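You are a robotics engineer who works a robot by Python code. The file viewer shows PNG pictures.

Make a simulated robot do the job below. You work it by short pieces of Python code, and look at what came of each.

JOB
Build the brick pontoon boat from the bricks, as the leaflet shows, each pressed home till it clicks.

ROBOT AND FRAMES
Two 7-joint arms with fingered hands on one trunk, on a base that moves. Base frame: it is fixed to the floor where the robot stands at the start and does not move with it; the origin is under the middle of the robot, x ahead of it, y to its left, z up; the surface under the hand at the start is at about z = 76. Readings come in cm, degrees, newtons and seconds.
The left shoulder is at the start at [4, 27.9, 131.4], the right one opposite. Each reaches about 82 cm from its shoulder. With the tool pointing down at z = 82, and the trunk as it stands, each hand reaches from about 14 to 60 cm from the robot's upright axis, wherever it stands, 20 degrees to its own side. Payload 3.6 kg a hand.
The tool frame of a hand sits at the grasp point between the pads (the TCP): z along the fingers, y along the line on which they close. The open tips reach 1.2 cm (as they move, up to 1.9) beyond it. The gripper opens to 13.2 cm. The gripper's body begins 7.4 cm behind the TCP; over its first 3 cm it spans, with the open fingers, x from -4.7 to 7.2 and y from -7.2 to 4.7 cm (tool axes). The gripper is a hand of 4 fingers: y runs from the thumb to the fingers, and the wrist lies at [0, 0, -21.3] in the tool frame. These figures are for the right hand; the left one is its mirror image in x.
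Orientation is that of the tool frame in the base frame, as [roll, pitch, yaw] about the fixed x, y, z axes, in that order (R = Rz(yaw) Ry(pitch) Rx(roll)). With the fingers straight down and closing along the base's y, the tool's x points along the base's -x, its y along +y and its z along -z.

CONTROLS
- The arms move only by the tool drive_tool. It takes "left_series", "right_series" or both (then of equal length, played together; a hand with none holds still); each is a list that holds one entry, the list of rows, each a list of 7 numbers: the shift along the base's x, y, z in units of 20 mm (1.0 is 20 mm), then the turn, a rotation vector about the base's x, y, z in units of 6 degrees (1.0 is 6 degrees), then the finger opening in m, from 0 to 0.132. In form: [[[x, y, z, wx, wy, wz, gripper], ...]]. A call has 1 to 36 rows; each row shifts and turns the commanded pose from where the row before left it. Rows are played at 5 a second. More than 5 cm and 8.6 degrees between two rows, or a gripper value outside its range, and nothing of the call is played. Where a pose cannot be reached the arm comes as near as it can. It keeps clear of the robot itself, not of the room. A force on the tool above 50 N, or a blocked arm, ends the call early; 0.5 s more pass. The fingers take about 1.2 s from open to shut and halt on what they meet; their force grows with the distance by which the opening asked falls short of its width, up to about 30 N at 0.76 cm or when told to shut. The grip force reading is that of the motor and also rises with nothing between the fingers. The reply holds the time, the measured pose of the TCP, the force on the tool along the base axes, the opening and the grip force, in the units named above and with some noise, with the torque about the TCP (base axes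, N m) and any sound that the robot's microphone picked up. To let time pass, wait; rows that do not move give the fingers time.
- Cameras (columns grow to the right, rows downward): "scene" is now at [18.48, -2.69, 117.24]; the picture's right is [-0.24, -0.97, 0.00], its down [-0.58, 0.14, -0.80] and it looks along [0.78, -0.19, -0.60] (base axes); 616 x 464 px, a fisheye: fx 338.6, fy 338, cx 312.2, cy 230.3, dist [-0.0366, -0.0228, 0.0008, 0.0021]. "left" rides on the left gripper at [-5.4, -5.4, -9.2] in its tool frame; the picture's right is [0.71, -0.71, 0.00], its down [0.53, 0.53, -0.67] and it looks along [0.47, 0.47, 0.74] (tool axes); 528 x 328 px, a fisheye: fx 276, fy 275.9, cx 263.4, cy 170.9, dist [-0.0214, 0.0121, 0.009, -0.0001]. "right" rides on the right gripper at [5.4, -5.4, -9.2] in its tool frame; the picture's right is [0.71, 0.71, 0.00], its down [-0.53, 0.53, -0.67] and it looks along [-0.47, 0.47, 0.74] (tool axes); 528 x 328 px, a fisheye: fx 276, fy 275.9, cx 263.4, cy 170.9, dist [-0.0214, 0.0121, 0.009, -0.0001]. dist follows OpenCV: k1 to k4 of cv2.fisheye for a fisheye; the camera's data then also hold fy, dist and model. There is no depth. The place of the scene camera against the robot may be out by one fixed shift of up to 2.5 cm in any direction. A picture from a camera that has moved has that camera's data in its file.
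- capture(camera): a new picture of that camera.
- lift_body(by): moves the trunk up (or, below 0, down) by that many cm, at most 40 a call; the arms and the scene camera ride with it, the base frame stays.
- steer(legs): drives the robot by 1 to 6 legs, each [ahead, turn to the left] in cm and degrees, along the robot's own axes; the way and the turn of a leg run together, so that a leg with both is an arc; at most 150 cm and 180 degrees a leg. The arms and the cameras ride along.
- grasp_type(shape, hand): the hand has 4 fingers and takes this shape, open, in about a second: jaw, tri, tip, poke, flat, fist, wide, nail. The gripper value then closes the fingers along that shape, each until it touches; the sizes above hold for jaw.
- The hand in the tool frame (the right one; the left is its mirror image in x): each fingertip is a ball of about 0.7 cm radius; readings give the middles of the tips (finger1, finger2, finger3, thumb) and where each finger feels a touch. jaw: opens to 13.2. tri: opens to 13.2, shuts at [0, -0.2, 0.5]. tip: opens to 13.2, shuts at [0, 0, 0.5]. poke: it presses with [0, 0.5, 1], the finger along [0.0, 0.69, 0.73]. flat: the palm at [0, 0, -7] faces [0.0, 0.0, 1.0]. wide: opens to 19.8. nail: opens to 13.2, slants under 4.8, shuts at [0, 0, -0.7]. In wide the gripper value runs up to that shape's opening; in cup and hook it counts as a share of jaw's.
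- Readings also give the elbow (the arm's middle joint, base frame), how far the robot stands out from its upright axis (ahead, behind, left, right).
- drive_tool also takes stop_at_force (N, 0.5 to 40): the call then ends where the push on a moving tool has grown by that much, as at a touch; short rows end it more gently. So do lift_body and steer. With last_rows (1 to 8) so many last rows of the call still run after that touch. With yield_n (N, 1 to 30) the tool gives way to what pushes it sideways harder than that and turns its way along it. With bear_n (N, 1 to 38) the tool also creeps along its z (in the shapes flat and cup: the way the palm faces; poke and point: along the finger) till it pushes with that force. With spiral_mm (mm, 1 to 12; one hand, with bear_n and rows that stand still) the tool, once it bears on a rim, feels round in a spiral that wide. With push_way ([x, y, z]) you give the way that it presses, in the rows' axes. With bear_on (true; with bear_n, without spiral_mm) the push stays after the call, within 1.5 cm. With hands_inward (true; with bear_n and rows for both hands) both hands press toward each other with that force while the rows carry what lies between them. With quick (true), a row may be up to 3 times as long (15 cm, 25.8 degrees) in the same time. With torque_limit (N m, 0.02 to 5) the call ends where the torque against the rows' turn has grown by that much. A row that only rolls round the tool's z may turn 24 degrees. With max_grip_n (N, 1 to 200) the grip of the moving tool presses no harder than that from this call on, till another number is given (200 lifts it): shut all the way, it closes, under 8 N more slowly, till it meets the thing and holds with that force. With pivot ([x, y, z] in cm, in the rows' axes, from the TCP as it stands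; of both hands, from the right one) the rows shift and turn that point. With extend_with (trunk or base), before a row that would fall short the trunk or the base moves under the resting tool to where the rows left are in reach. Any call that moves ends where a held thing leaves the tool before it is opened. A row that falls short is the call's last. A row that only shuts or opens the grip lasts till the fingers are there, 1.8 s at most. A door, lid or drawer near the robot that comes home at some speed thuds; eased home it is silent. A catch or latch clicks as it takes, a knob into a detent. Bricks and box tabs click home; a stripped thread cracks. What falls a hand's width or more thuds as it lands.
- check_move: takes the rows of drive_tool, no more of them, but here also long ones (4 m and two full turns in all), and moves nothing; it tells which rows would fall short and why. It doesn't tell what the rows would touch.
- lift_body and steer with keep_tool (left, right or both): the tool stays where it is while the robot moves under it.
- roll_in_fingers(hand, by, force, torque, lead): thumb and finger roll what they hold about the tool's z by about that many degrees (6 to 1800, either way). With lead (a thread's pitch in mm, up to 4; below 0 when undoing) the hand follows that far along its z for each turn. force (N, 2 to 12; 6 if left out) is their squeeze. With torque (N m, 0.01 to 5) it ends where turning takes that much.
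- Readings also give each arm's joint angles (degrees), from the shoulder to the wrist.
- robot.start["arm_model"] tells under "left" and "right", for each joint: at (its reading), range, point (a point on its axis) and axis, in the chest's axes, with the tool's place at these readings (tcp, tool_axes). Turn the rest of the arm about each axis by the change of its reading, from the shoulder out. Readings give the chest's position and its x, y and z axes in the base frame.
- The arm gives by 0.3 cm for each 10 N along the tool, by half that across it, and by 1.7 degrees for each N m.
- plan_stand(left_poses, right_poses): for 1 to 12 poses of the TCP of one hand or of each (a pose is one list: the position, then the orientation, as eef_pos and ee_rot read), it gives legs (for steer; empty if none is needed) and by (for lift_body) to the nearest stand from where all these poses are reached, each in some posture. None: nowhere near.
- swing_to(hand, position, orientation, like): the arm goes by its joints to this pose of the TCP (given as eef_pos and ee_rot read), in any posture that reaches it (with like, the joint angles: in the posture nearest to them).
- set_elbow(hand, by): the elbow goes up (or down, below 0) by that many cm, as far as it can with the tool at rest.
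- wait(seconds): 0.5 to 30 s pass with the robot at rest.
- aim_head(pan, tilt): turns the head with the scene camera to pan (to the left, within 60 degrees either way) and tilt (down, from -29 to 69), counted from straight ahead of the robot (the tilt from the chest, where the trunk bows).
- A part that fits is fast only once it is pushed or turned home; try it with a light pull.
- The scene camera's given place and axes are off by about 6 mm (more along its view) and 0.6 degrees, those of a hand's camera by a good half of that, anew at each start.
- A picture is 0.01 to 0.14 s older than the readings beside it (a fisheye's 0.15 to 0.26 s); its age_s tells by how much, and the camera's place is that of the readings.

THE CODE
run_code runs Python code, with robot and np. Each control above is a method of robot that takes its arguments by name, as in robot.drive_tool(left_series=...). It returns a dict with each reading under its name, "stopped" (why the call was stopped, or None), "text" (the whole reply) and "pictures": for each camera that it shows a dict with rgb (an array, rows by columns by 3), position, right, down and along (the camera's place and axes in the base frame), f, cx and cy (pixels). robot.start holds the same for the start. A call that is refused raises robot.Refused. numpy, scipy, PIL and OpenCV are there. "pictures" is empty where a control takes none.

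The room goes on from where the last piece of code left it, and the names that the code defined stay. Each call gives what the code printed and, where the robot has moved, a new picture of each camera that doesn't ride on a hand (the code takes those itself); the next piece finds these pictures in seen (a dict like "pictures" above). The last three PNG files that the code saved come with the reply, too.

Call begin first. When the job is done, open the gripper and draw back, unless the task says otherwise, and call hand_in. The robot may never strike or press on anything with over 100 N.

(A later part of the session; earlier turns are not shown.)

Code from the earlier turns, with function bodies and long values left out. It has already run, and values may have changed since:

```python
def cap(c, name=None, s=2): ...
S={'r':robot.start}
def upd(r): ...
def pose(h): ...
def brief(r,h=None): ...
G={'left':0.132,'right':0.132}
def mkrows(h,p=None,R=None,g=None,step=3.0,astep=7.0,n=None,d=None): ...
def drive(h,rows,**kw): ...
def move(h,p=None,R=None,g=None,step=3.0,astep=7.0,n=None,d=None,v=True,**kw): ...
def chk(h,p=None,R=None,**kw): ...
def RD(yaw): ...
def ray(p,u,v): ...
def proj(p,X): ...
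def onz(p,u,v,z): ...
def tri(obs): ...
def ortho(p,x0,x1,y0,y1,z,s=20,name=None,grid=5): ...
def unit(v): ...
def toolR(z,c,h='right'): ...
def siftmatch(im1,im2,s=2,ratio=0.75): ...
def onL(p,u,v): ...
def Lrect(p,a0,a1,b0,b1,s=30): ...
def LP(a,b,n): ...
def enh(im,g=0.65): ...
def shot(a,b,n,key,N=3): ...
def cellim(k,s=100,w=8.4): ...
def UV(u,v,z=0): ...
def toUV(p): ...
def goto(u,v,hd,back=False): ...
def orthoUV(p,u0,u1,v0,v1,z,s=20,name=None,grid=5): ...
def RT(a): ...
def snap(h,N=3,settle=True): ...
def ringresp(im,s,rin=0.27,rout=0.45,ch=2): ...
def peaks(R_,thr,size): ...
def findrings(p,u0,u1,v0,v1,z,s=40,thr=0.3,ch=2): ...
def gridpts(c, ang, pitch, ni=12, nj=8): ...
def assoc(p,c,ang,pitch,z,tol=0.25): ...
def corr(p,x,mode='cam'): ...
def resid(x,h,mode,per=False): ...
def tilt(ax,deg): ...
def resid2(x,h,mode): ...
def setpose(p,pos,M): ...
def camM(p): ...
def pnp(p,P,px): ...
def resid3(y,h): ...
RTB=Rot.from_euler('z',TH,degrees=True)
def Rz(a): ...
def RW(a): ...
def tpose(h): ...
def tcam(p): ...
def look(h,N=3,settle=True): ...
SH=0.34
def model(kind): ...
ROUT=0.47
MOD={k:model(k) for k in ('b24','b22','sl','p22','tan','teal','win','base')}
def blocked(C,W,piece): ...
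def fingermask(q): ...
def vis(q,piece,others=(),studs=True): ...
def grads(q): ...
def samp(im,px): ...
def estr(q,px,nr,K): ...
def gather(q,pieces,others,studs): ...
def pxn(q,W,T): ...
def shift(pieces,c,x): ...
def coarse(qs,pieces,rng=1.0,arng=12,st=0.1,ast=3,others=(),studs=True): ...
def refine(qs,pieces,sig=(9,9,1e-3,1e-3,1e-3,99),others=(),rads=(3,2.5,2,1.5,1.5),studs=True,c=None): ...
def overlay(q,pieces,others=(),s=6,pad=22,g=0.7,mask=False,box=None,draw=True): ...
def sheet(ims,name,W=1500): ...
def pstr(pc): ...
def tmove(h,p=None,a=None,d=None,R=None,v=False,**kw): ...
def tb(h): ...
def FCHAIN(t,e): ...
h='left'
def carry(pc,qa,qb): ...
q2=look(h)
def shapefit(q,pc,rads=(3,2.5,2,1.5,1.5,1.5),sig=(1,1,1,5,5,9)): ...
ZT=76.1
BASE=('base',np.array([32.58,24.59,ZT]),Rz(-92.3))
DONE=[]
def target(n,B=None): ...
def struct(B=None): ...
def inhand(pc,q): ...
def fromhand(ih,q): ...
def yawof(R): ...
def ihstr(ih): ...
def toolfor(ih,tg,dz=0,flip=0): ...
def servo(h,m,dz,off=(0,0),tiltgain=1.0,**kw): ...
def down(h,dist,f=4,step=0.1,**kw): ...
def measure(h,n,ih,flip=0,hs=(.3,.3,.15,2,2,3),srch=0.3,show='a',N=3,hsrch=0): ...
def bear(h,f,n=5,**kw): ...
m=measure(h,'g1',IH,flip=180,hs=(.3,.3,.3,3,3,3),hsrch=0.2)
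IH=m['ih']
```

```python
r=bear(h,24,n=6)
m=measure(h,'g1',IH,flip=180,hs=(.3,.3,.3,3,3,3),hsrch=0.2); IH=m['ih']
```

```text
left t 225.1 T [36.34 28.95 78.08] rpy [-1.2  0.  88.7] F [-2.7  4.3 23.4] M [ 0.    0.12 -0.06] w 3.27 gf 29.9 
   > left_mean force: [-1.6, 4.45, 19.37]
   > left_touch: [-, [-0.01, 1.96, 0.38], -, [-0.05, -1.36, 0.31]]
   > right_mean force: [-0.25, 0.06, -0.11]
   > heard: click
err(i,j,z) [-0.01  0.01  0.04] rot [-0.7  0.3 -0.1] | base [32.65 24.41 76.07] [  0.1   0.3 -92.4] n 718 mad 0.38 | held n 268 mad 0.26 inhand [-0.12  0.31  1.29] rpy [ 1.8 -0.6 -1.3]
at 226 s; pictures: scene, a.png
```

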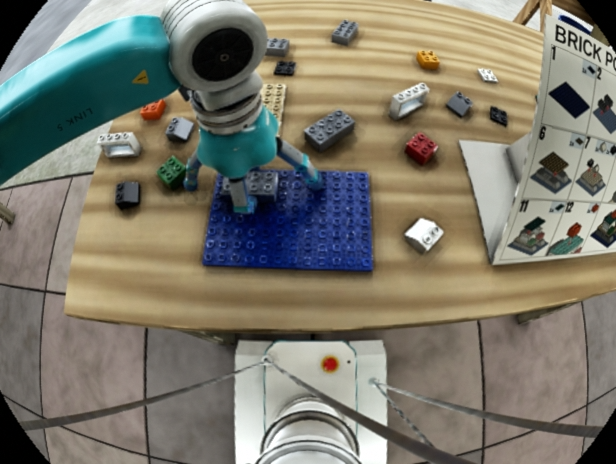

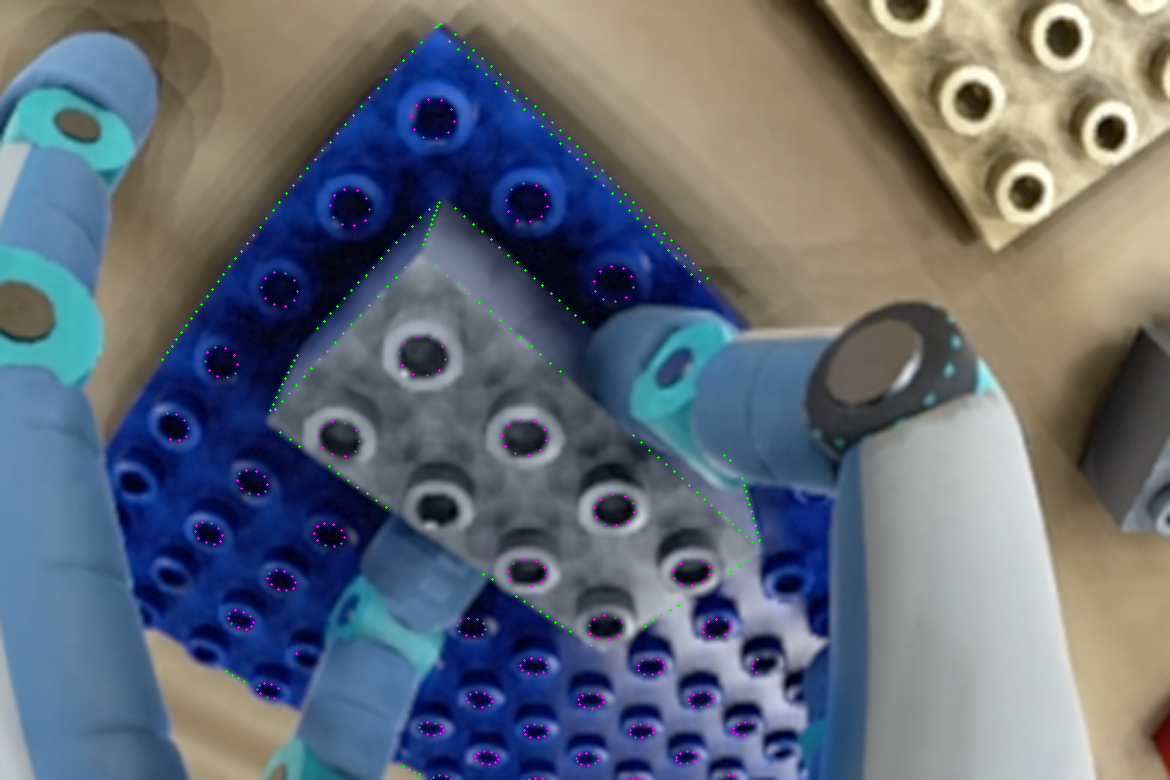

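```python
upd(robot.wait(seconds=0.5)); tb(h)
def unload(h,thr=3):
    for i in range(5):
        upd(robot.wait(seconds=0.5)); f=S['r'][h+'_contact_force'][2]
        if f<thr: break
        drive(h,[[0,0,min(0.5,max(0.08,(f-1.5)*0.022))/2,0,0,0,G[h]]])
    return f
print(unload(h)); tb(h)
drive(h,[[0]*6+[0.046]]); tb(h); print(S['r'][h+'_fingertips'])
tmove(h,d=[0,0,6],step=1.5,v=True); print(S['r'][h+'_fingertips'])
DONE.append('g1')
q=look(h); st,_=coarse([q],struct(),rng=.4,arng=0,st=.05); st,inf=refine([q],st,sig=(.5,.5,.15,.4,.4,2)); print(pstr(st[0]),inf['mad'])
sheet([overlay(q,st,s=3)],'a')
```

```text
left t 226.1 T [36.34 28.94 78.08] rpy [-1.2  0.  88.7] F [-3.1  5.4 22. ] M [ 0.03  0.15 -0.01] w 3.27 gf 30.0 
   > left_mean force: [-0.78, 5.44, 22.61]
   > left_touch: [-, [0.03, 1.85, 0.35], -, [0.0, -1.27, 0.26]]
   > right_mean force: [-0.37, 0.0, -0.08]
4.2
left t 230.9 T [36.19 29.03 78.33] rpy [-1.1 -0.1 88.8] F [1.  0.5 1.9] M [ 0.03  0.01 -0.04] w 3.19 gf 29.7 
   > left_touch: [-, [-0.05, 1.91, 0.25], -, [-0.06, -1.33, 0.29]]
left t 232.4 T [36.16 29.05 78.27] rpy [-1.  -0.1 88.8] F [0.4 0.7 1.7] M [-0.01  0.05  0.01] w 4.96 gf 0.0 
   > left_mean force: [0.48, 0.09, 1.97]
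   > left_touch: [-, [0.37, 3.94, 1.2], -, -]
   > right_mean force: [0.3, -0.22, 0.27]
[[-9.61, 0.06, -0.89], [0.01, 3.48, 0.66], [9.56, 0.03, -0.89], [-0.05, -2.85, 0.48]]
left t 233.8 T [36.29 29.12 84.2 ] rpy [-1.1 -0.1 88.8] F [ 0.3  0.  -1.2] M [-0.01  0.01 -0.01] w 4.65 gf 0.0 
[[-9.61, 0.06, -0.89], [0.05, 3.01, 0.46], [9.56, 0.03, -0.89], [-0.05, -2.85, 0.48]]
base pos [32.65 24.62 76.09] rpy [  0.2   0.5 -92.6] 0.36607294618731917
at 234 s; pictures: scene, a.png
```

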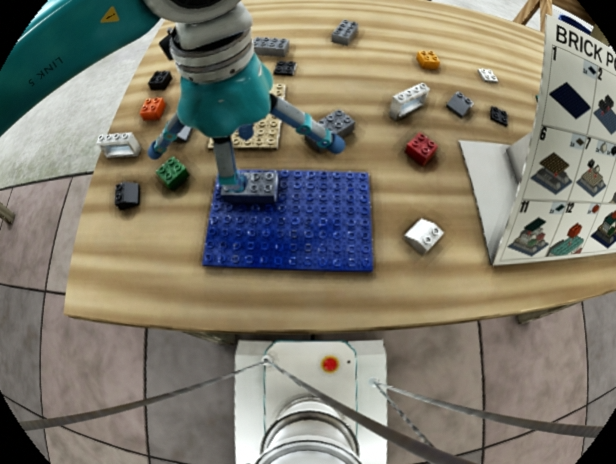

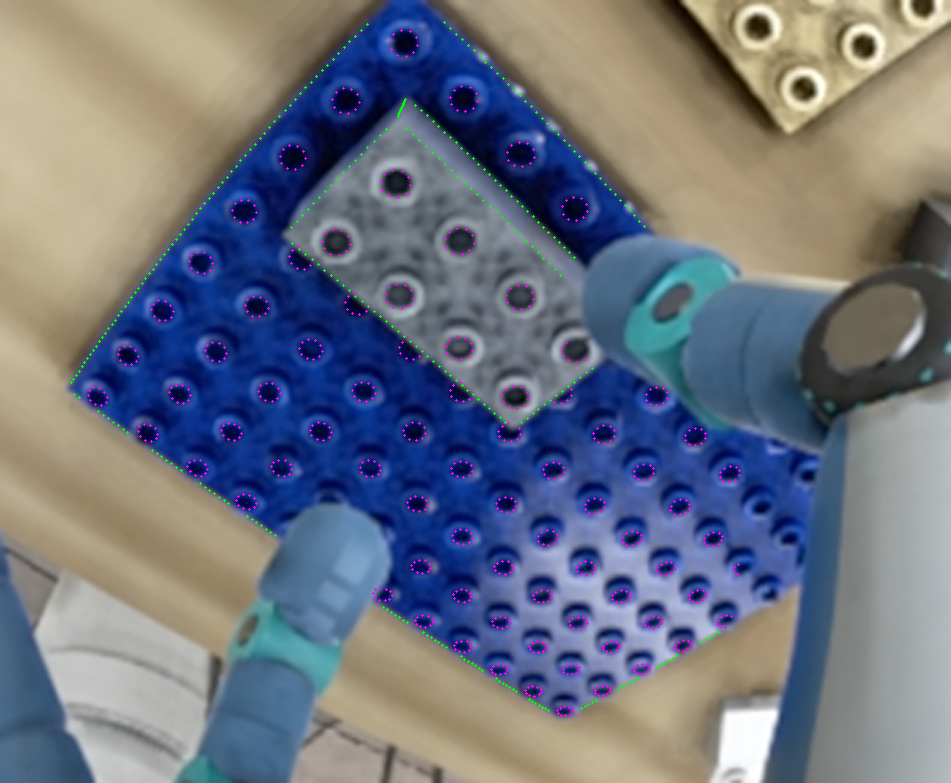

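```python
tmove(h,[36,34,98],a=60); tmove(h,[34,58,100],a=20)
upd(robot.aim_head(pan=0,tilt=50))
qs=look('scene',4)
st,_=coarse([qs],struct(),rng=2.0,arng=0,st=.1,studs=False); st,inf=refine([qs],st,sig=(1,1,1,.5,.5,2),rads=(3,2,2,1.5,1.5)); print(pstr(st[0]),inf['mad'])
# move the camera so that the plate lands on its known pose
D=BASE[2]*st[0][2].inv(); qs=setpose(qs,BASE[1]+D.apply(qs['position']-st[0][1]),D.as_matrix()@camM(qs))
GUESS={'gB':('b24',45,19.6,-42),'gC':('b24',65.5,29,82),'gD':('b24',70.5,15.3,-22),'slA':('sl',46.5,41,-100),'slB':('sl',51.5,-1.7,145),
'pA':('p22',68,37.3,0),'pB':('p22',61.3,40.5,-20),'pC':('p22',59.7,26,-5),'pD':('p22',51,-9.3,-20),'tan':('tan',49.4,31,-3),'wsl':('sl',29.5,8.8,40),'blk':('b22',59,47.6,-15),
'bsl':('sl',36,46.7,-80),'red':('b22',42.2,7,45),'grn':('b22',39,40.3,40),'wA':('win',43.5,50,88),'wB':('win',49.5,7.5,-45),'org':('b22',51.5,47,0),'yel':('b22',63,1,-10),'wpl':('p22',61.5,-11.5,10)}
W_={}; ims=[]
for n,(k,u,v,a) in GUESS.items():
    pc=[(k,np.array([u,v,ZT]),Rz(a))]
    pc,sc=coarse([qs],pc,rng=1.5,arng=21,ast=3,st=.15,studs=False); pc,inf=refine([qs],pc,rads=(2,1.5,1.5),studs=False); W_[n]=pc[0]
    print(n,pstr(pc[0]),round(sc,2))
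sheet([overlay(qs,list(W_.values())+struct(),s=3,pad=6)],'a',W=2000)
```

```text
base pos [31.4  25.15 76.56] rpy [  0.4  -0.3 -92.5] 0.47305249562622004
gB b24 pos [45.21 19.4  76.1 ] rpy [  0.   -0.  -50.8] 0.77
gC b24 pos [65.71 28.96 76.1 ] rpy [-0.  -0.  76.3] 0.86
gD b24 pos [70.41 15.32 76.1 ] rpy [ -0.   -0.  -23.2] 0.84
slA sl pos [46.82 41.07 76.1 ] rpy [  0.   -0.  -99.7] 0.88
slB sl pos [52.11 -1.68 76.1 ] rpy [ -0.   -0.  135.8] 0.79
pA p22 pos [68.29 37.44 76.1 ] rpy [ 0.   0.  -2.5] 0.98
pB p22 pos [61.68 40.8  76.1 ] rpy [ -0.    0.  -12.8] 0.97
pC p22 pos [59.79 26.11 76.1 ] rpy [ 0.   0.  -6.6] 0.97
pD p22 pos [51.18 -9.13 76.1 ] rpy [ -0.    0.  -22.1] 0.97
tan tan pos [49.15 30.8  76.1 ] rpy [ 0.  -0.  -3.2] 0.91
wsl sl pos [29.83  8.98 76.1 ] rpy [-0.  -0.  41.6] 0.79
blk b22 pos [59.29 47.95 76.1 ] rpy [ 0.  -0.  -4.1] 0.94
bsl sl pos [36.13 46.69 76.1 ] rpy [  0.   -0.  -76.8] 0.88
red b22 pos [42.22  7.2  76.1 ] rpy [ 0.   0.  44.9] 0.83
grn b22 pos [38.91 40.16 76.1 ] rpy [-0.   0.  48.5] 0.87
wA win pos [44.54 50.66 76.1 ] rpy [-0.  -0.  83.5] 0.84
wB win pos [50.65  7.51 76.1 ] rpy [  0.   -0.  -54.6] 0.82
org b22 pos [51.96 46.99 76.1 ] rpy [-0.  -0.  -6.3] 0.87
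yel b22 pos [62.98  1.2  76.1 ] rpy [-0.  -0.   4.3] 0.89
wpl p22 pos [ 62.49 -11.53  76.1 ] rpy [ 0.   0.  11.7] 0.88
at 240 s; pictures: scene, a.png
```

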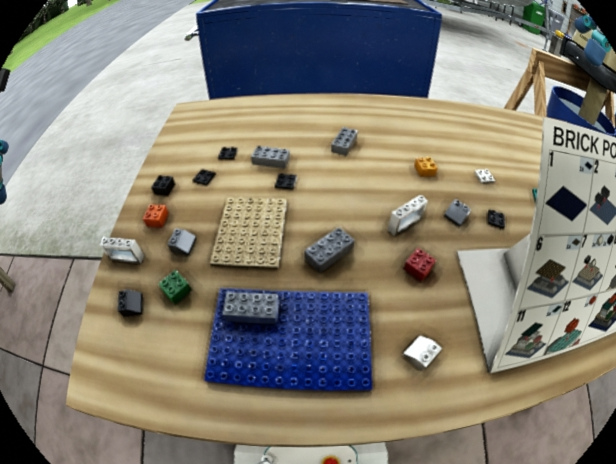

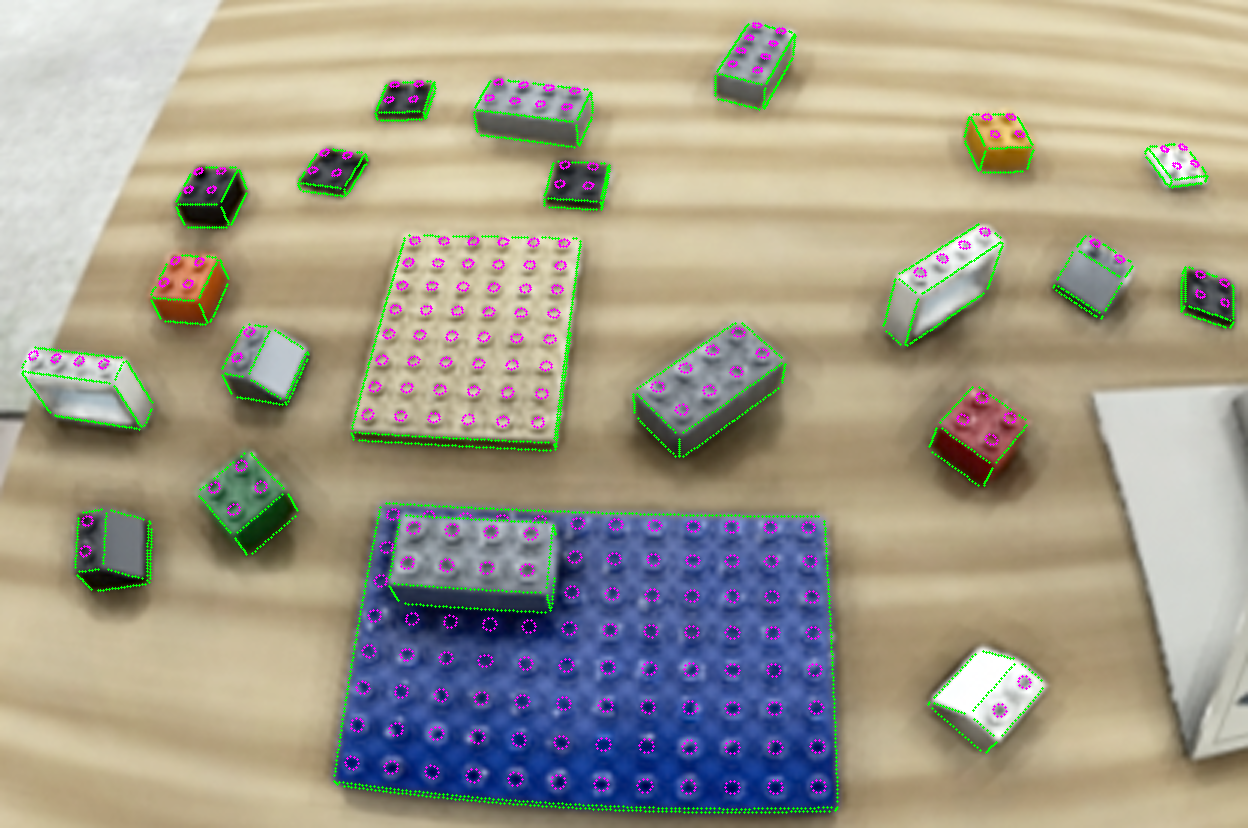

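```python
def toolray(q,u,v,ax,val):
    d=q['RT'].inv().apply(ray(q,u,v)); o=q['RT'].inv().apply(q['position']-q['T']); return o+d*(val-o[ax])/d[ax]
for off in (-0.75,-0.9):
    print('hold3.2 thumb DIP,PIP',toolray(q2,296,120.5,0,off),toolray(q2,361,124,0,off),'tip',q2['tips'][3])
    print('g6 thumb DIP,PIP',toolray(q2,336,90,0,off),toolray(q2,403,102.5,0,off))
    print('open thumb DIP,PIP',toolray(q2,405,39.5,0,off),toolray(q2,417,100,0,off),toolray(q2,390,295,0,off))
    print('side DIP,PIP,MCP',toolray(q2,92,39.5,1,off),toolray(q2,81,103.5,1,off),toolray(q2,100,295,1,off))
```

```text
hold3.2 thumb DIP,PIP [-0.75 -2.76 -1.69] [-0.75 -4.5  -3.77] tip [ 0.02 -1.74  0.48]
g6 thumb DIP,PIP [-0.75 -4.32 -1.72] [-0.75 -5.58 -4.03]
open thumb DIP,PIP [-0.75 -6.89 -1.79] [-0.75 -5.86 -4.24] [-0.75 -3.92 -7.6 ]
side DIP,PIP,MCP [-7.1  -0.75 -1.85] [-5.81 -0.75 -4.25] [-3.7  -0.75 -7.67]
hold3.2 thumb DIP,PIP [-0.9  -2.86 -1.98] [-0.9  -4.52 -3.98] tip [ 0.02 -1.74  0.48]
g6 thumb DIP,PIP [-0.9  -4.35 -2.  ] [-0.9  -5.56 -4.22]
open thumb DIP,PIP [-0.9  -6.82 -2.07] [-0.9  -5.83 -4.43] [-0.9  -3.97 -7.65]
side DIP,PIP,MCP [-7.02 -0.9  -2.09] [-5.77 -0.9  -4.41] [-3.73 -0.9  -7.71]
at 240 s; pictures: none, as the robot has not moved
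```

```python
def FCHAIN(t,e):
    r=float(t@e); rs=[0.7,1.8,3.75,7.3,9.65]
    pip=e*np.interp(r,rs,[3.7,4.5,5.57,5.85,6.7])+[0,0,np.interp(r,rs,[-3.8,-3.9,-4.1,-4.3,-4.7])]
    dip=e*np.interp(r,rs,[1.9,2.8,4.33,6.9,8.2])+[0,0,np.interp(r,rs,[-1.7,-1.8,-1.85,-1.9,-2.7])]
    b=e*3.7+[0,0,-7.6]; out=[]
    for p0,p1,r0,r1 in ((t,dip,0.72,0.85),(dip,pip,0.85,0.95),(pip,b,0.95,1.0)):
        out+=[(p0+(p1-p0)*s,r0+(r1-r0)*s) for s in np.linspace(0,1,8)]
    return out
def handpts(P,R,shape,w,side=(9.65,-0.9)):
    r=w/2+0.7; out=[]
    for k,e in enumerate(([1,0,0],[0,1,0],[-1,0,0],[0,-1,0])):
        e=np.array(e,float); t=e*r+[0,0,.5]
        if shape=='tip' and k in (0,2): t=e*side[0]+[0,0,side[1]]
        out+=[(P+R.apply(X),rad,k) for X,rad in FCHAIN(t,e)]
    return out
def clear(P,R,shape,w,skip=(),side=(9.65,-0.9),extra=()):
    hp=handpts(P,R,shape,w,side); X=np.array([a[0] for a in hp]); rad=np.array([a[1] for a in hp]); out=[('table',round(float((X[:,2]-rad).min()-ZT),2))]
    obj=[(n,p) for n,p in W_.items() if n not in skip]+[('BASE',BASE)]+[('#'+n,target(n)) for n in DONE]+list(extra)
    for n,(k,pos,Rr) in obj:
        m=MOD[k]; L=Rr.inv().apply(X-pos)
        d=np.linalg.norm(np.maximum(np.stack([np.abs(L[:,0])-m['a'],np.abs(L[:,1])-m['b'],L[:,2]-m['H']],1),0),axis=1)
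        ds=np.hypot(np.maximum(np.linalg.norm(L[:,None,:2]-m['st'][None,:,:2],axis=2).min(1)-ROUT,0),np.maximum(L[:,2]-m['H']-SH,0))
        d=np.minimum(d,ds)-rad
        if d.min()<1.2: out.append((n,round(float(d.min()),2),'f%d'%hp[d.argmin()][2]))
    return out
def locate(h,n,rng=0.8,arng=9,show='a',N=3,sig=(9,9,.08,.2,.2,99),studs=True):
    q=look(h,N); oth=[p for k,p in W_.items() if k!=n and np.linalg.norm(p[1]-W_[n][1])<10]
    pc,sc=coarse([q],[W_[n]],rng=rng,arng=arng,ast=3,st=0.08,others=oth,studs=studs); pc,inf=refine([q],pc,sig=sig,others=oth,rads=(3,3,2,2,1.5,1.5),studs=studs)
    print(n,pstr(pc[0]),'sc %.2f n %d mad %.2f'%(sc,inf['n'],inf['mad']))
    if show: sheet([overlay(q,pc,s=4)],show)
    return q,pc[0]
def flat(pc): return (pc[0],np.array([pc[1][0],pc[1][1],ZT]),Rz(yawof(pc[2])))
h='left'; n='gB'
for a in (-5.8,84.2): print(a,clear(W_[n][1]+[0,0,1.95],RW(a),'jaw',6.5,skip=[n]))
upd(robot.grasp_type(shape='jaw',hand=h)); G[h]=0.132
tmove(h,[42,25,96],a=-5.8,g=0.068); tmove(h,W_[n][1]+[0,0,5.5],a=-5.8,v=True)
q,pc=locate(h,n); W_[n]=flat(pc); print(q['tips'].tolist())
sheet([overlay(q,[pc],s=2,mask=True,box=(0,0,528,328))],'b')
```

```text
-5.8 [('table', 0.73)]
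84.2 [('table', 0.73)]
left t 245.5 T [45.15 19.31 81.74] rpy [-0.  -0.2 -6.1] F [ 0.5  0.8 -0.1] M [-0.02  0.01  0.  ] w 6.74 gf 0.1 
gB b24 pos [45.24 19.17 76.14] rpy [  0.   -0.1 -50.2] sc 0.82 n 290 mad 0.25
[[-4.1, -0.02, 0.45], [0.05, 3.98, 0.53], [4.16, -0.06, 0.46], [-0.06, -3.97, 0.5]]
at 246 s; pictures: scene, a.png, b.png
```

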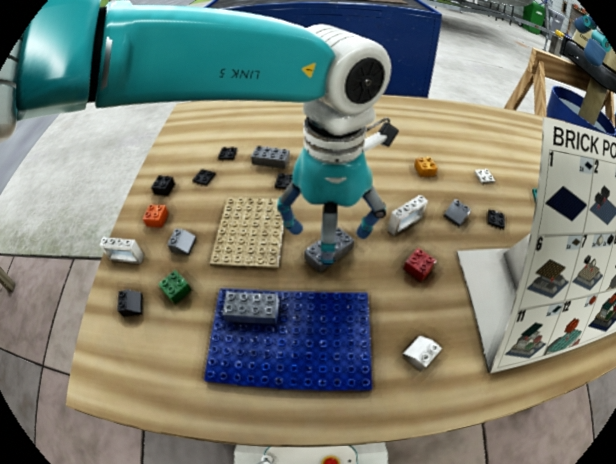

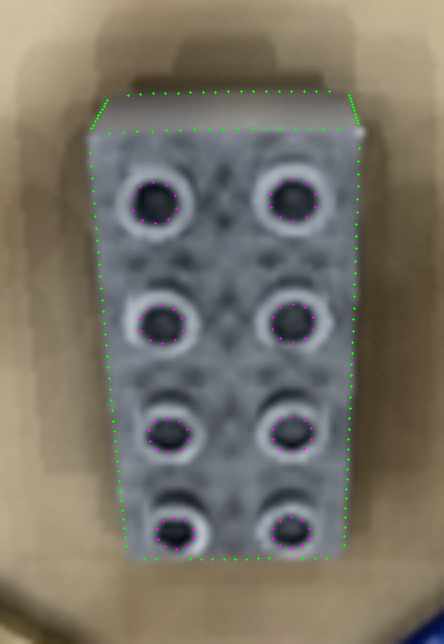

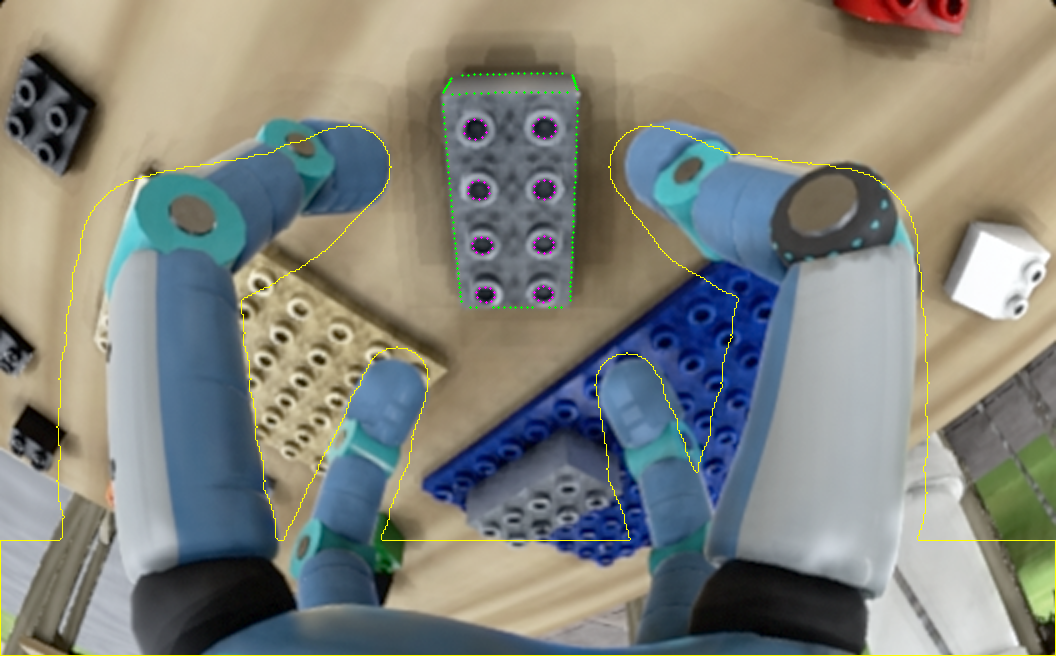

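```python
def grab(h,n,pc,q,arel,zg=1.95,off=(0,0,0),close=0.0,hs=(1,1,.2,3,3,6),lift=5,Tl=None,**kw):
    a=yawof(pc[2])+arel; R=RW(a) if Tl is None else Tl*RW(a)
    tmove(h,d=pc[1]+pc[2].apply(off)+[0,0,zg]-q['T'],R=R,step=1.2,stop_at_force=6)
    if S['r']['stopped']: raise Exception('touch on the way down')
    q0,p0=locate(h,n,rng=0.4,arng=3,show=None)
    e=p0[1]+p0[2].apply(off)+[0,0,zg]-q0['T']; print('grasp offset',e)
    if np.abs(e).max()>0.12: tmove(h,d=e); q0,p0=locate(h,n,rng=0.4,arng=3,show=None)
    drive(h,[[0]*6+[close]],**kw); tb(h)
    tmove(h,d=[0,0,lift],step=1.0,v=True)
    q2=look(h); ih=inhand(p0,q0); print('before',ihstr(ih))
    p2,sc=coarse([q2],[fromhand(ih,q2)],rng=0.6,arng=6,ast=2,st=.05); p2,inf=refine([q2],p2,sig=hs,rads=(4,3,3,2,2,1.5,1.5))
    ih=inhand(p2[0],q2); print('after ',ihstr(ih),'sc %.2f n %d mad %.2f'%(sc,inf['n'],inf['mad']),q2['tips'].tolist())
    sheet([overlay(q2,p2,s=4)],'a'); return ih
IH=grab(h,n,pc,q,45)
```

```text
gB b24 pos [45.08 19.28 76.18] rpy [  0.   -0.1 -50.2] sc 0.83 n 290 mad 0.24
grasp offset [ 0.13 -0.08 -2.95]
gB b24 pos [45.08 19.29 76.17] rpy [  0.   -0.1 -50.2] sc 0.84 n 288 mad 0.29
left t 250.8 T [44.96 19.37 81.08] rpy [ 0.  -0.2 -6. ] F [ 0.7 -0.1 -0.3] M [-0.02  0.04  0.02] w 0.0 gf 30.6 
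   > left_mean force: [-0.04, -0.1, -0.04]
   > right_mean force: [-0.06, -0.07, -0.03]
left t 252.5 T [45.05 19.33 85.96] rpy [ 0.  -0.2 -6. ] F [-0.6 -0.5  0.1] M [ 0.02  0.03 -0.01] w 0.0 gf 30.0 
before inhand [-0.1  -0.09  4.91] rpy [ -0.2   0.  -44.2]
after  inhand [ 0.24 -0.57  5.02] rpy [ -2.5  -0.1 -43.5] sc 0.50 n 131 mad 0.53 [[-0.61, 0.0, 0.61], [0.02, 0.44, 0.54], [0.57, 0.0, 0.47], [-0.01, -0.29, 0.5]]
at 253 s; pictures: scene, a.png
```

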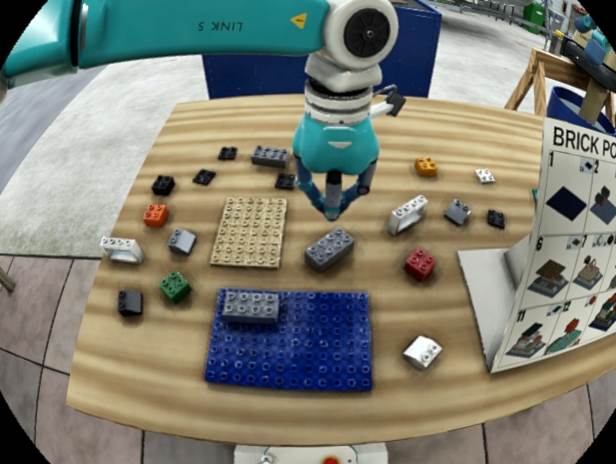

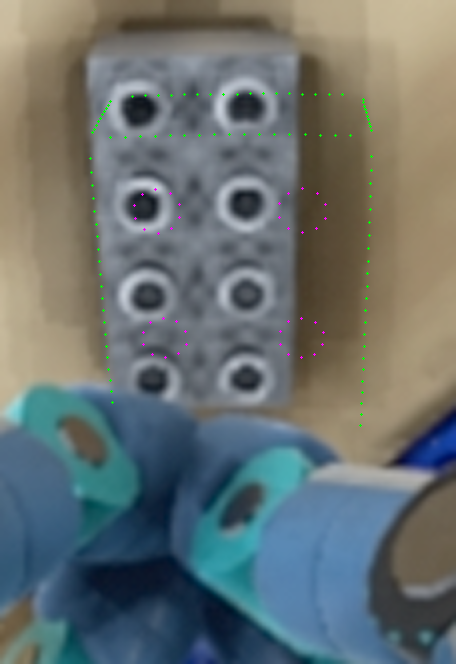

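```python
chk(h,RTB.apply(W_[n][1]+[0,0,1.9]))
def tmove(h,p=None,a=None,d=None,R=None,v=False,tol=0.6,**kw):
    if a is not None: R=RW(a)
    P0,R0=tpose(h); goal=np.array(p,float) if p is not None else P0+(np.array(d,float) if d is not None else 0)
    r=move(h,None if p is None else RTB.apply(p),None if R is None else RTB*R,d=None if d is None else RTB.apply(d),v=False,**kw)
    if v or r['stopped']: tb(h)
    P1,R1=tpose(h)
    if not r['stopped'] and (np.linalg.norm(P1-goal)>tol or (R is not None and (R1*R.inv()).magnitude()>0.04)):
        tb(h); raise Exception('fell short: goal %s'%goal)
    return r
drive(h,[[0]*6+[0.068]])
r=upd(robot.lift_body(by=-10,keep_tool='both')); print(r['stopped'],r['trunk travel left (down, up)'],r['left_elbow'],r['right_elbow']); tb('left'); tb('right')
chk(h,RTB.apply(W_[n][1]+[0,0,1.9]))
```

```text
left hand would fall short: row 2, 3 (row 2: the arm would meet the robot's body; short by 0.6 cm and 0.0 degrees; the last pose is in reach with the trunk moved by -15.0 cm; with extend_with the robot looks for a place from which the rows are in reach)
left fingertips at the last pose, as now bent (base frame): [[49.6, -1.2, 77.4], [49.3, -0.5, 77.5], [48.6, -0.6, 77.5], [48.9, -1.1, 77.5]]
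None [-47.5, 20.0] [47.86, 28.44, 109.98] [5.85, -34.98, 131.63]
left t 256.4 T [45.04 19.33 86.01] rpy [ 0.  -0.2 -6. ] F [ 0.1  0.4 -0.1] M [0.01 0.01 0.01] w 6.72 gf 0.1 
right t 256.4 T [ 36.06  -6.   111.94] rpy [ 0.1 -0.1 -0. ] F [ 0.  -1.  -0.5] M [-0.05  0.01  0.  ] w 13.17 gf 0.1 
every row is in reach
left fingertips at the last pose, as now bent (base frame): [[52.5, -2.9, 77.5], [51.1, 2.7, 77.5], [45.5, 1.1, 77.5], [47.0, -4.4, 77.5]]
at 256 s; pictures: scene
```

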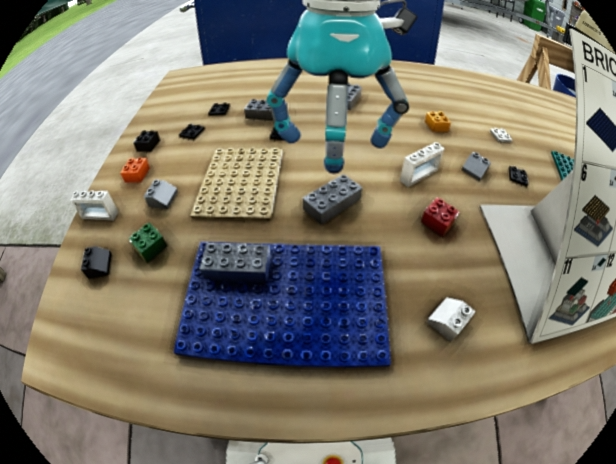

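```python
tmove(h,W_[n][1]+[0,0,5.5],a=-5.3)
q,pc=locate(h,n,show=None); W_[n]=flat(pc)
IH=grab(h,n,pc,q,45)
```

```text
gB b24 pos [45.26 19.19 76.21] rpy [  0.   -0.  -50.2] sc 0.87 n 297 mad 0.23
gB b24 pos [45.02 19.18 76.21] rpy [  0.   -0.1 -50.3] sc 0.88 n 292 mad 0.29
grasp offset [-0.02  0.01  0.08]
left t 261.6 T [45.06 19.17 78.09] rpy [ 0.  -0.1 -5.2] F [ 0.6 -1.1  0.1] M [ 0.02 -0.   -0.02] w 4.33 gf 30.3 
   > left_mean force: [0.0, 0.12, 0.11]
   > left_touch: [[-2.61, -0.29, 0.44], [0.27, 2.52, 0.35], [2.53, 0.37, 0.51], [-0.28, -2.46, 0.49]]
   > right_mean force: [-0.17, -0.09, -0.34]
left t 263.4 T [45.07 19.24 83.11] rpy [ 0.   0.  -5.2] F [-0.6  0.1  0.1] M [ 0.02 -0.   -0.04] w 4.38 gf 29.8 
   > left_touch: [[-2.5, -0.19, 0.49], [0.3, 2.64, 0.6], [2.43, 0.31, 0.46], [-0.22, -2.37, 0.39]]
before inhand [0.03 0.01 1.87] rpy [  0.  -0. -45.]
after  inhand [0.1  0.05 1.77] rpy [ -0.3  -0.  -44.6] sc 0.84 n 224 mad 0.27 [[-2.73, -0.08, 0.42], [-0.09, 2.8, 0.42], [2.65, -0.02, 0.4], [0.04, -2.54, 0.48]]
at 264 s; pictures: scene, a.png
```

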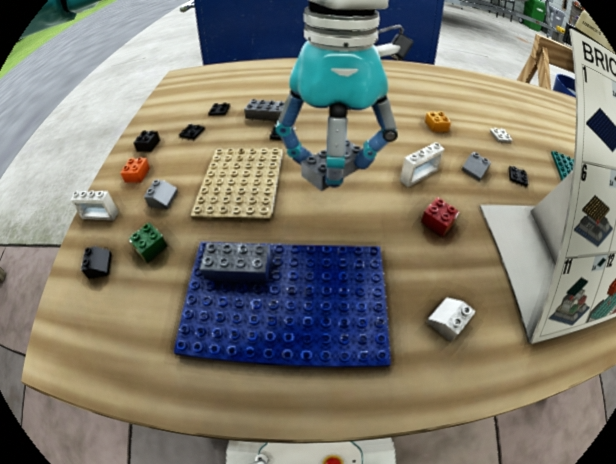

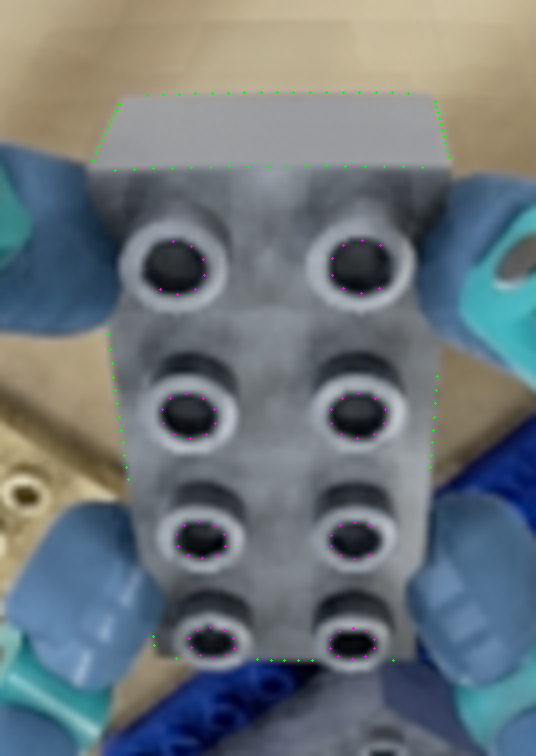

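```python
def approach(h,n,ih,flip=0,hz=5,off=(0,0),low=0.62,hs=(.3,.3,.15,2,2,3),tg=1.0):
    global BASE
    P,R=toolfor(ih,target(n),hz,flip=flip)
    P0,_=tpose(h); zc=max(P0[2],P[2])
    if zc>P0[2]+0.3: tmove(h,[P0[0],P0[1],zc])
    tmove(h,[P[0],P[1],zc],R=R)
    P,R=toolfor(ih,target(n),2.6+max(0,low-0.62),flip=flip); tmove(h,P+BASE[2].apply([off[0],off[1],0]),step=1.5)
    m=measure(h,n,ih,flip,hs=hs,srch=0.5,show=None); ih=m['ih']
    servo(h,m,low+0.3,off,tiltgain=tg,stop_at_force=4)
    return align(h,n,ih,flip,off,low,hs,tg)
def align(h,n,ih,flip=0,off=(0,0),low=0.62,hs=(.3,.3,.15,2,2,3),tg=0.7,tol=0.045,atol=0.5):
    for it in range(5):
        m=measure(h,n,ih,flip,hs=hs); ih=m['ih']
        if np.abs(m['e'][:2]-off).max()<tol and abs(m['er'][2])<atol and m['e'][2]<low+0.2: break
        if it<4: servo(h,m,low,off,tiltgain=tg)
    return m
def heard(r): return [l for l in r['text'].split('\n') if l.startswith('heard')]
def tb(h):
    r=S['r'];P,R=tpose(h); e=(R*RW(0).inv()).as_euler('xyz',degrees=True)
    F=r.get(h+'_mean force',r[h+'_contact_force'])
    print(h,'t',r['time_s'],'T',P,'rpy',np.round(e,1),'F',np.round(RTB.inv().apply(r[h+'_contact_force']),1),'M',np.round(RTB.inv().apply(r[h+'_moment']),2),'w',r[h+'_grip_width'],'gf',r[h+'_finger_force'],'STOP: %s'%r['stopped'][:90] if r['stopped'] else '')
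    std=('time_s','left_','right_','trunk travel','robot x','stands out','chest ','head pan','left joints allow','right joints allow','stopped in')
    for l in r['text'].split('\n'):
        if l and not l.startswith(std): print('   >',l)
del W_['gB']
m=approach(h,'g2',IH); IH=m['ih']
down(h,0.7,f=3)
m=measure(h,'g2',IH); IH=m['ih']
```

```text
err(i,j,z) [0.26 0.03 2.35] rot [-0.9 -0.4  0.4] | base [32.48 24.71 76.19] [  0.5  -0.3 -92.6] n 599 mad 0.28 | held n 217 mad 0.32 inhand [0.07 0.02 1.71] rpy [ -0.5  -0.7 -44.5]
err(i,j,z) [ 0.01 -0.04  0.9 ] rot [ 0.1  0.3 -0.2] | base [32.5  24.63 76.16] [  0.4  -0.3 -92.6] n 558 mad 0.30 | held n 211 mad 0.32 inhand [ 0.07 -0.01  1.72] rpy [ -0.4  -0.5 -44.6]
err(i,j,z) [-0.    0.02  0.62] rot [ 0.1  0.4 -0.2] | base [32.45 24.6  76.22] [  0.5  -0.4 -92.5] n 554 mad 0.27 | held n 213 mad 0.29 inhand [0.07 0.01 1.72] rpy [ -0.5  -0.4 -44.6]
left t 272.2 T [29.59 29.42 78.92] rpy [  1.   -0.5 -48.1] F [ 0.9 -0.3  2.4] M [-0.05 -0.01  0.01] w 4.38 gf 30.2 STOP: stopped in row 6 (left hand): the force on the tool changed by as much as was asked; the c
err(i,j,z) [ 0.04 -0.01  0.39] rot [ 0.  -0.1 -0. ] | base [32.57 24.59 76.24] [  0.5  -0.3 -92.6] n 528 mad 0.34 | held n 216 mad 0.33 inhand [0.08 0.01 1.7 ] rpy [ -0.5  -0.8 -44.6]
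at 273 s; pictures: scene, a.png
```

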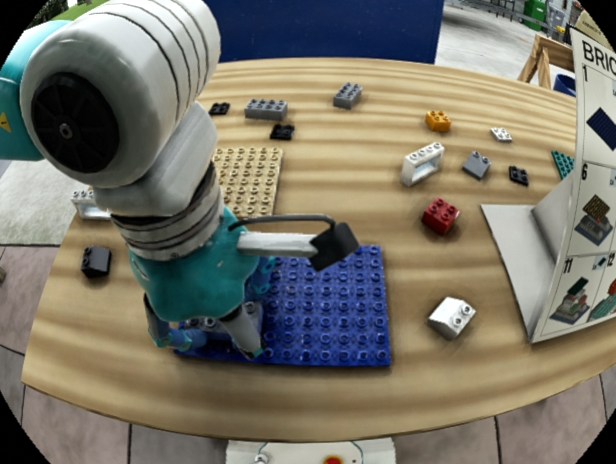

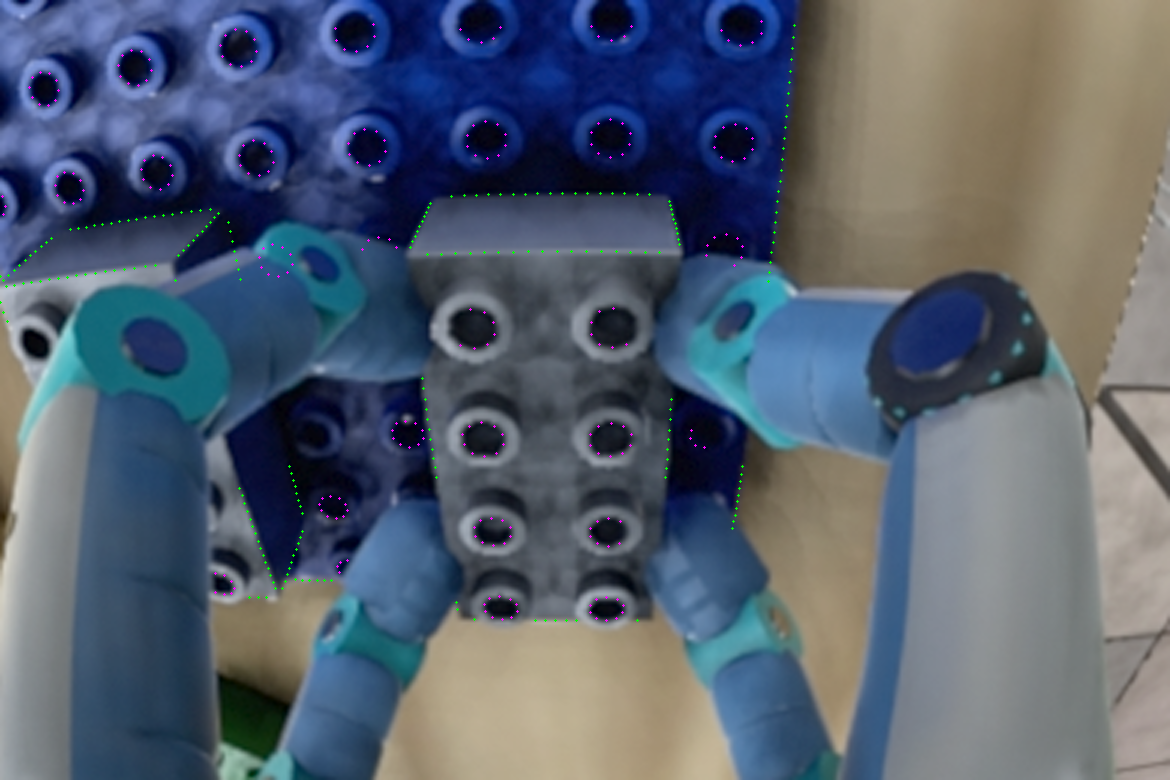

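```python
def press(h,n,ih,flip=0,forces=(12,20,26),rows=5,hs=(.3,.3,.3,3,3,3)):
    ok=False
    for f in forces:
        r=bear(h,f,n=rows)
        if any('click' in l for l in heard(r)): ok=True; break
        if r['stopped']: break
    m=measure(h,n,ih,flip,hs=hs,hsrch=0.25)
    return ok,m
def release(h,n,g,up=6,ok=True):
    global BASE
    for i in range(4):
        f=S['r'][h+'_contact_force'][2]
        if f<2.5: break
        drive(h,[[0,0,min(0.9,max(0.1,(f-1)*0.035))/2,0,0,0,G[h]]]); upd(robot.wait(seconds=0.5))
    tb(h)
    drive(h,[[0]*6+[g]]); tb(h)
    tmove(h,d=[0,0,up],step=1.5)
    if ok and n not in DONE: DONE.append(n)
    return check(h)
def check(h,show='a'):
    global BASE
    q=look(h); st,_=coarse([q],struct(),rng=.5,arng=1,ast=1,st=.07); st,inf=refine([q],st,sig=(.5,.5,.15,.4,.4,2),rads=(4,3,3,2,2,1.5)); print(pstr(st[0]),'mad %.2f'%inf['mad'])
    if np.linalg.norm(st[0][1][:2]-BASE[1][:2])>0.2 or abs(yawof(st[0][2])-yawof(BASE[2]))>0.7: BASE=flat(st[0]); print('BASE updated')
    if show: sheet([overlay(q,st,s=3,pad=8)],show)
    return q,st
ok,m=press(h,'g2',IH,forces=(14,20,26))
if ok: release(h,'g2',0.058)
```

```text
left t 274.2 T [29.54 29.61 78.83] rpy [  1.2  -0.5 -48.1] F [-1.2  2.5 13.8] M [0.01 0.   0.02] w 4.41 gf 30.6 
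left t 275.4 T [29.54 29.44 78.71] rpy [  0.8  -0.8 -48. ] F [ 0.6  2.4 19.6] M [ 0.06  0.01 -0.06] w 4.41 gf 30.3 
left t 276.6 T [29.62 29.48 78.53] rpy [  0.8  -0.8 -48. ] F [-2.   4.  25.6] M [ 0.09 -0.03  0.03] w 4.39 gf 29.9 
   > heard: click
err(i,j,z) [ 0.02 -0.    0.01] rot [-0.2 -0.6 -0.1] | base [32.59 24.62 76.29] [  0.5  -0.2 -92.6] n 540 mad 0.32 | held n 216 mad 0.35 inhand [0.09 0.02 1.65] rpy [ -0.8  -0.8 -44.6]
left t 279.0 T [29.57 29.47 78.55] rpy [  0.5  -0.6 -48.1] F [ 0.1 -1.5  2.3] M [-0.12  0.02 -0.06] w 4.4 gf 30.2 
left t 280.3 T [29.55 29.62 78.4 ] rpy [  0.7  -0.5 -47.9] F [-0.9 -0.9  0.9] M [ 0.01 -0.03  0.01] w 5.82 gf 0.1 
base pos [32.63 24.66 76.32] rpy [  0.4  -0.4 -92.7] mad 0.31
at 282 s; pictures: scene, a.png
```

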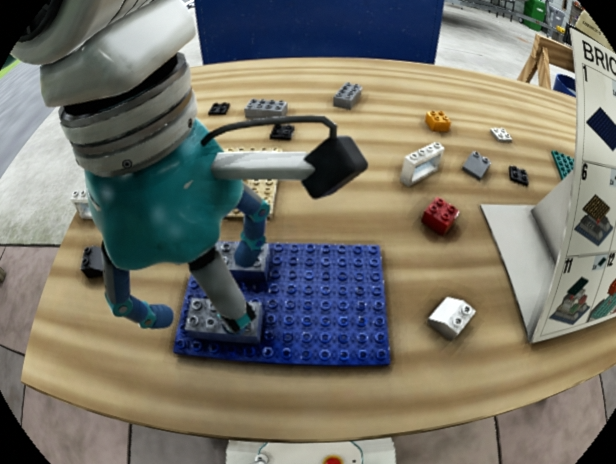

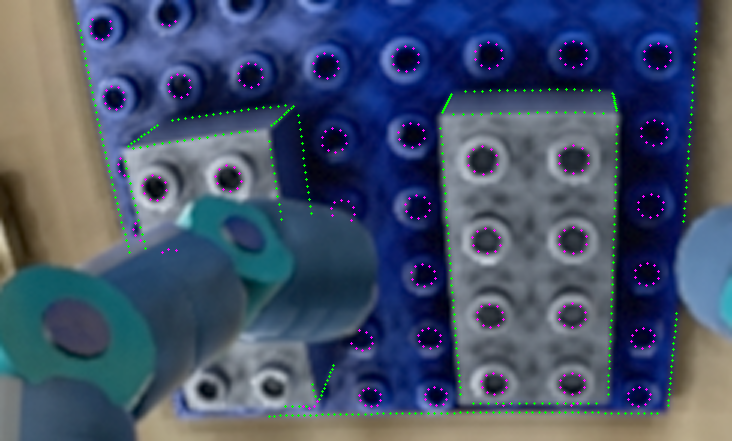

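```python
tmove(h,[36,36,90],a=-20)
def tchk(h,p,a=None,R=None):
    R=RW(a) if R is None else R
    rows=[[float(x) for x in r] for r in mkrows(h,RTB.apply(p),RTB*R,step=4,astep=12)]
    t=robot.check_move(**{h+'_series':[rows]})['text'].split('\n')[0]; print(h,np.round(p,1),t[:330]); return 'every row' in t
def tplan(h,L):
    ps=[[float(x) for x in list(RTB.apply(p))+list((RTB*RW(a)).as_euler('xyz',degrees=True))] for p,a in L]
    r=robot.plan_stand(**{h+'_poses':ps}); print(r['text'][:400]); return r
for nn,a in (('gC',-58.7),('gD',21.8),('pA',0)):
    tchk('left',W_[nn][1]+[0,0,1.9],a)
    tplan('left',[(W_[nn][1]+[0,0,1.9],a),(W_[nn][1]+[0,0,8],a)])
tchk('right',W_['gD'][1]+[0,0,1.9],21.8); tplan('right',[(W_['gD'][1]+[0,0,1.9],21.8)])
print(toUV(S['r']['robot x, y, heading'][:2]))
```

```text
left [65.7 29.  78. ] left hand would fall short: row 7, 8, 9 (row 7: the arm is stretched; short by 1.9 cm and 2.0 degrees; no clear posture reaches the last pose from here; it does with the base 10.0 cm ahead and 0.0 to the left and the trunk moved by -15.0; with extend_with the robot looks for a place from which the rows are in reach)
legs: [[0.0, -45.0], [10.61, 0.0], [0.0, 30.0]]
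by: -20.0
left [70.4 15.3 78. ] left hand would fall short: row 7, 8, 9, 10, 11 (row 7: the arm is stretched; short by 3.3 cm and 3.0 degrees; no clear posture reaches the last pose from here; it does with the base 20.0 cm ahead and 0.0 to the left and the trunk moved by -30.0; with extend_with the robot looks for a place from which the rows are in reach)
legs: [[0.0, -63.4], [16.77, 0.0], [0.0, 33.4]]
by: -20.0
left [68.3 37.4 78. ] left hand would fall short: row 7, 8, 9 (row 7: the arm is stretched; short by 1.9 cm and 1.0 degrees; no clear posture reaches the last pose from here; it does with the base 10.0 cm ahead and 0.0 to the left and the trunk moved by -15.0; with extend_with the robot looks for a place from which the rows are in reach)
legs: [[0.0, -45.0], [10.61, 0.0], [0.0, 30.0]]
by: -20.0
right [70.4 15.3 78. ] right hand would fall short: row 11, 12, 13, 14 (row 11: the arm is stretched; short by 3.9 cm and 2.0 degrees; no clear posture reaches the last pose from here; it does with the base 20.0 cm ahead and 0.0 to the left and the trunk moved by -15.0; with extend_with the robot looks for a place from which the rows are in reach)
legs: [[0.0, 60.0]]
by: -10.0
[-0.94 22.73]
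at 284 s; pictures: scene
```

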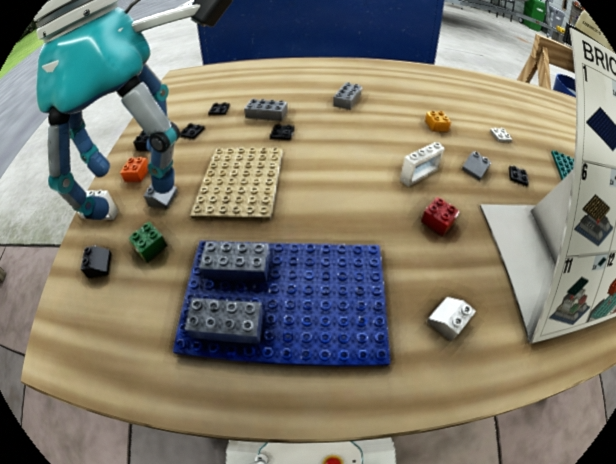

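```python
tmove(h,[30,54,99],a=10)
r=upd(robot.steer(legs=[[4,0],[0,-42]])); print(r['stopped'],r['robot x, y, heading'],toUV(r['robot x, y, heading'][:2]))
tb('left');tb('right'); print(RTB.inv().apply(r['left_elbow']),RTB.inv().apply(r['right_elbow']))
upd(robot.aim_head(pan=40,tilt=45))
for nn,a in (('gC',-58.7),('gD',-68.2),('pA',0)):
    tchk('left',W_[nn][1]+[0,0,1.9],a)
tchk('left',target('g3')[1]+[0,0,1.5],-47); tchk('left',target('g4')[1]+[0,0,1.5],-47)
```

```text
None [14.55, 20.55, -65.8] [ 4.93 24.69]
left t 288.8 T [48.3  27.87 98.98] rpy [ -0.2  -0.2 -31. ] F [0.1 0.2 0.3] M [0. 0. 0.] w 5.82 gf 0.0 
right t 288.8 T [ 13.81 -21.29 111.85] rpy [  0.2  -0.1 -40.8] F [0.4 0.9 0.5] M [0.01 0.01 0.01] w 13.17 gf 0.0 
[ 55.04  56.01 121.79] [-14.31 -28.05 131.09]
left [65.7 29.  78. ] every row is in reach
left [70.4 15.3 78. ] every row is in reach
left [68.3 37.4 78. ] every row is in reach
left [35.7 22.9 78.2] every row is in reach
left [29.3 23.1 78.2] every row is in reach
at 290 s; pictures: scene
```

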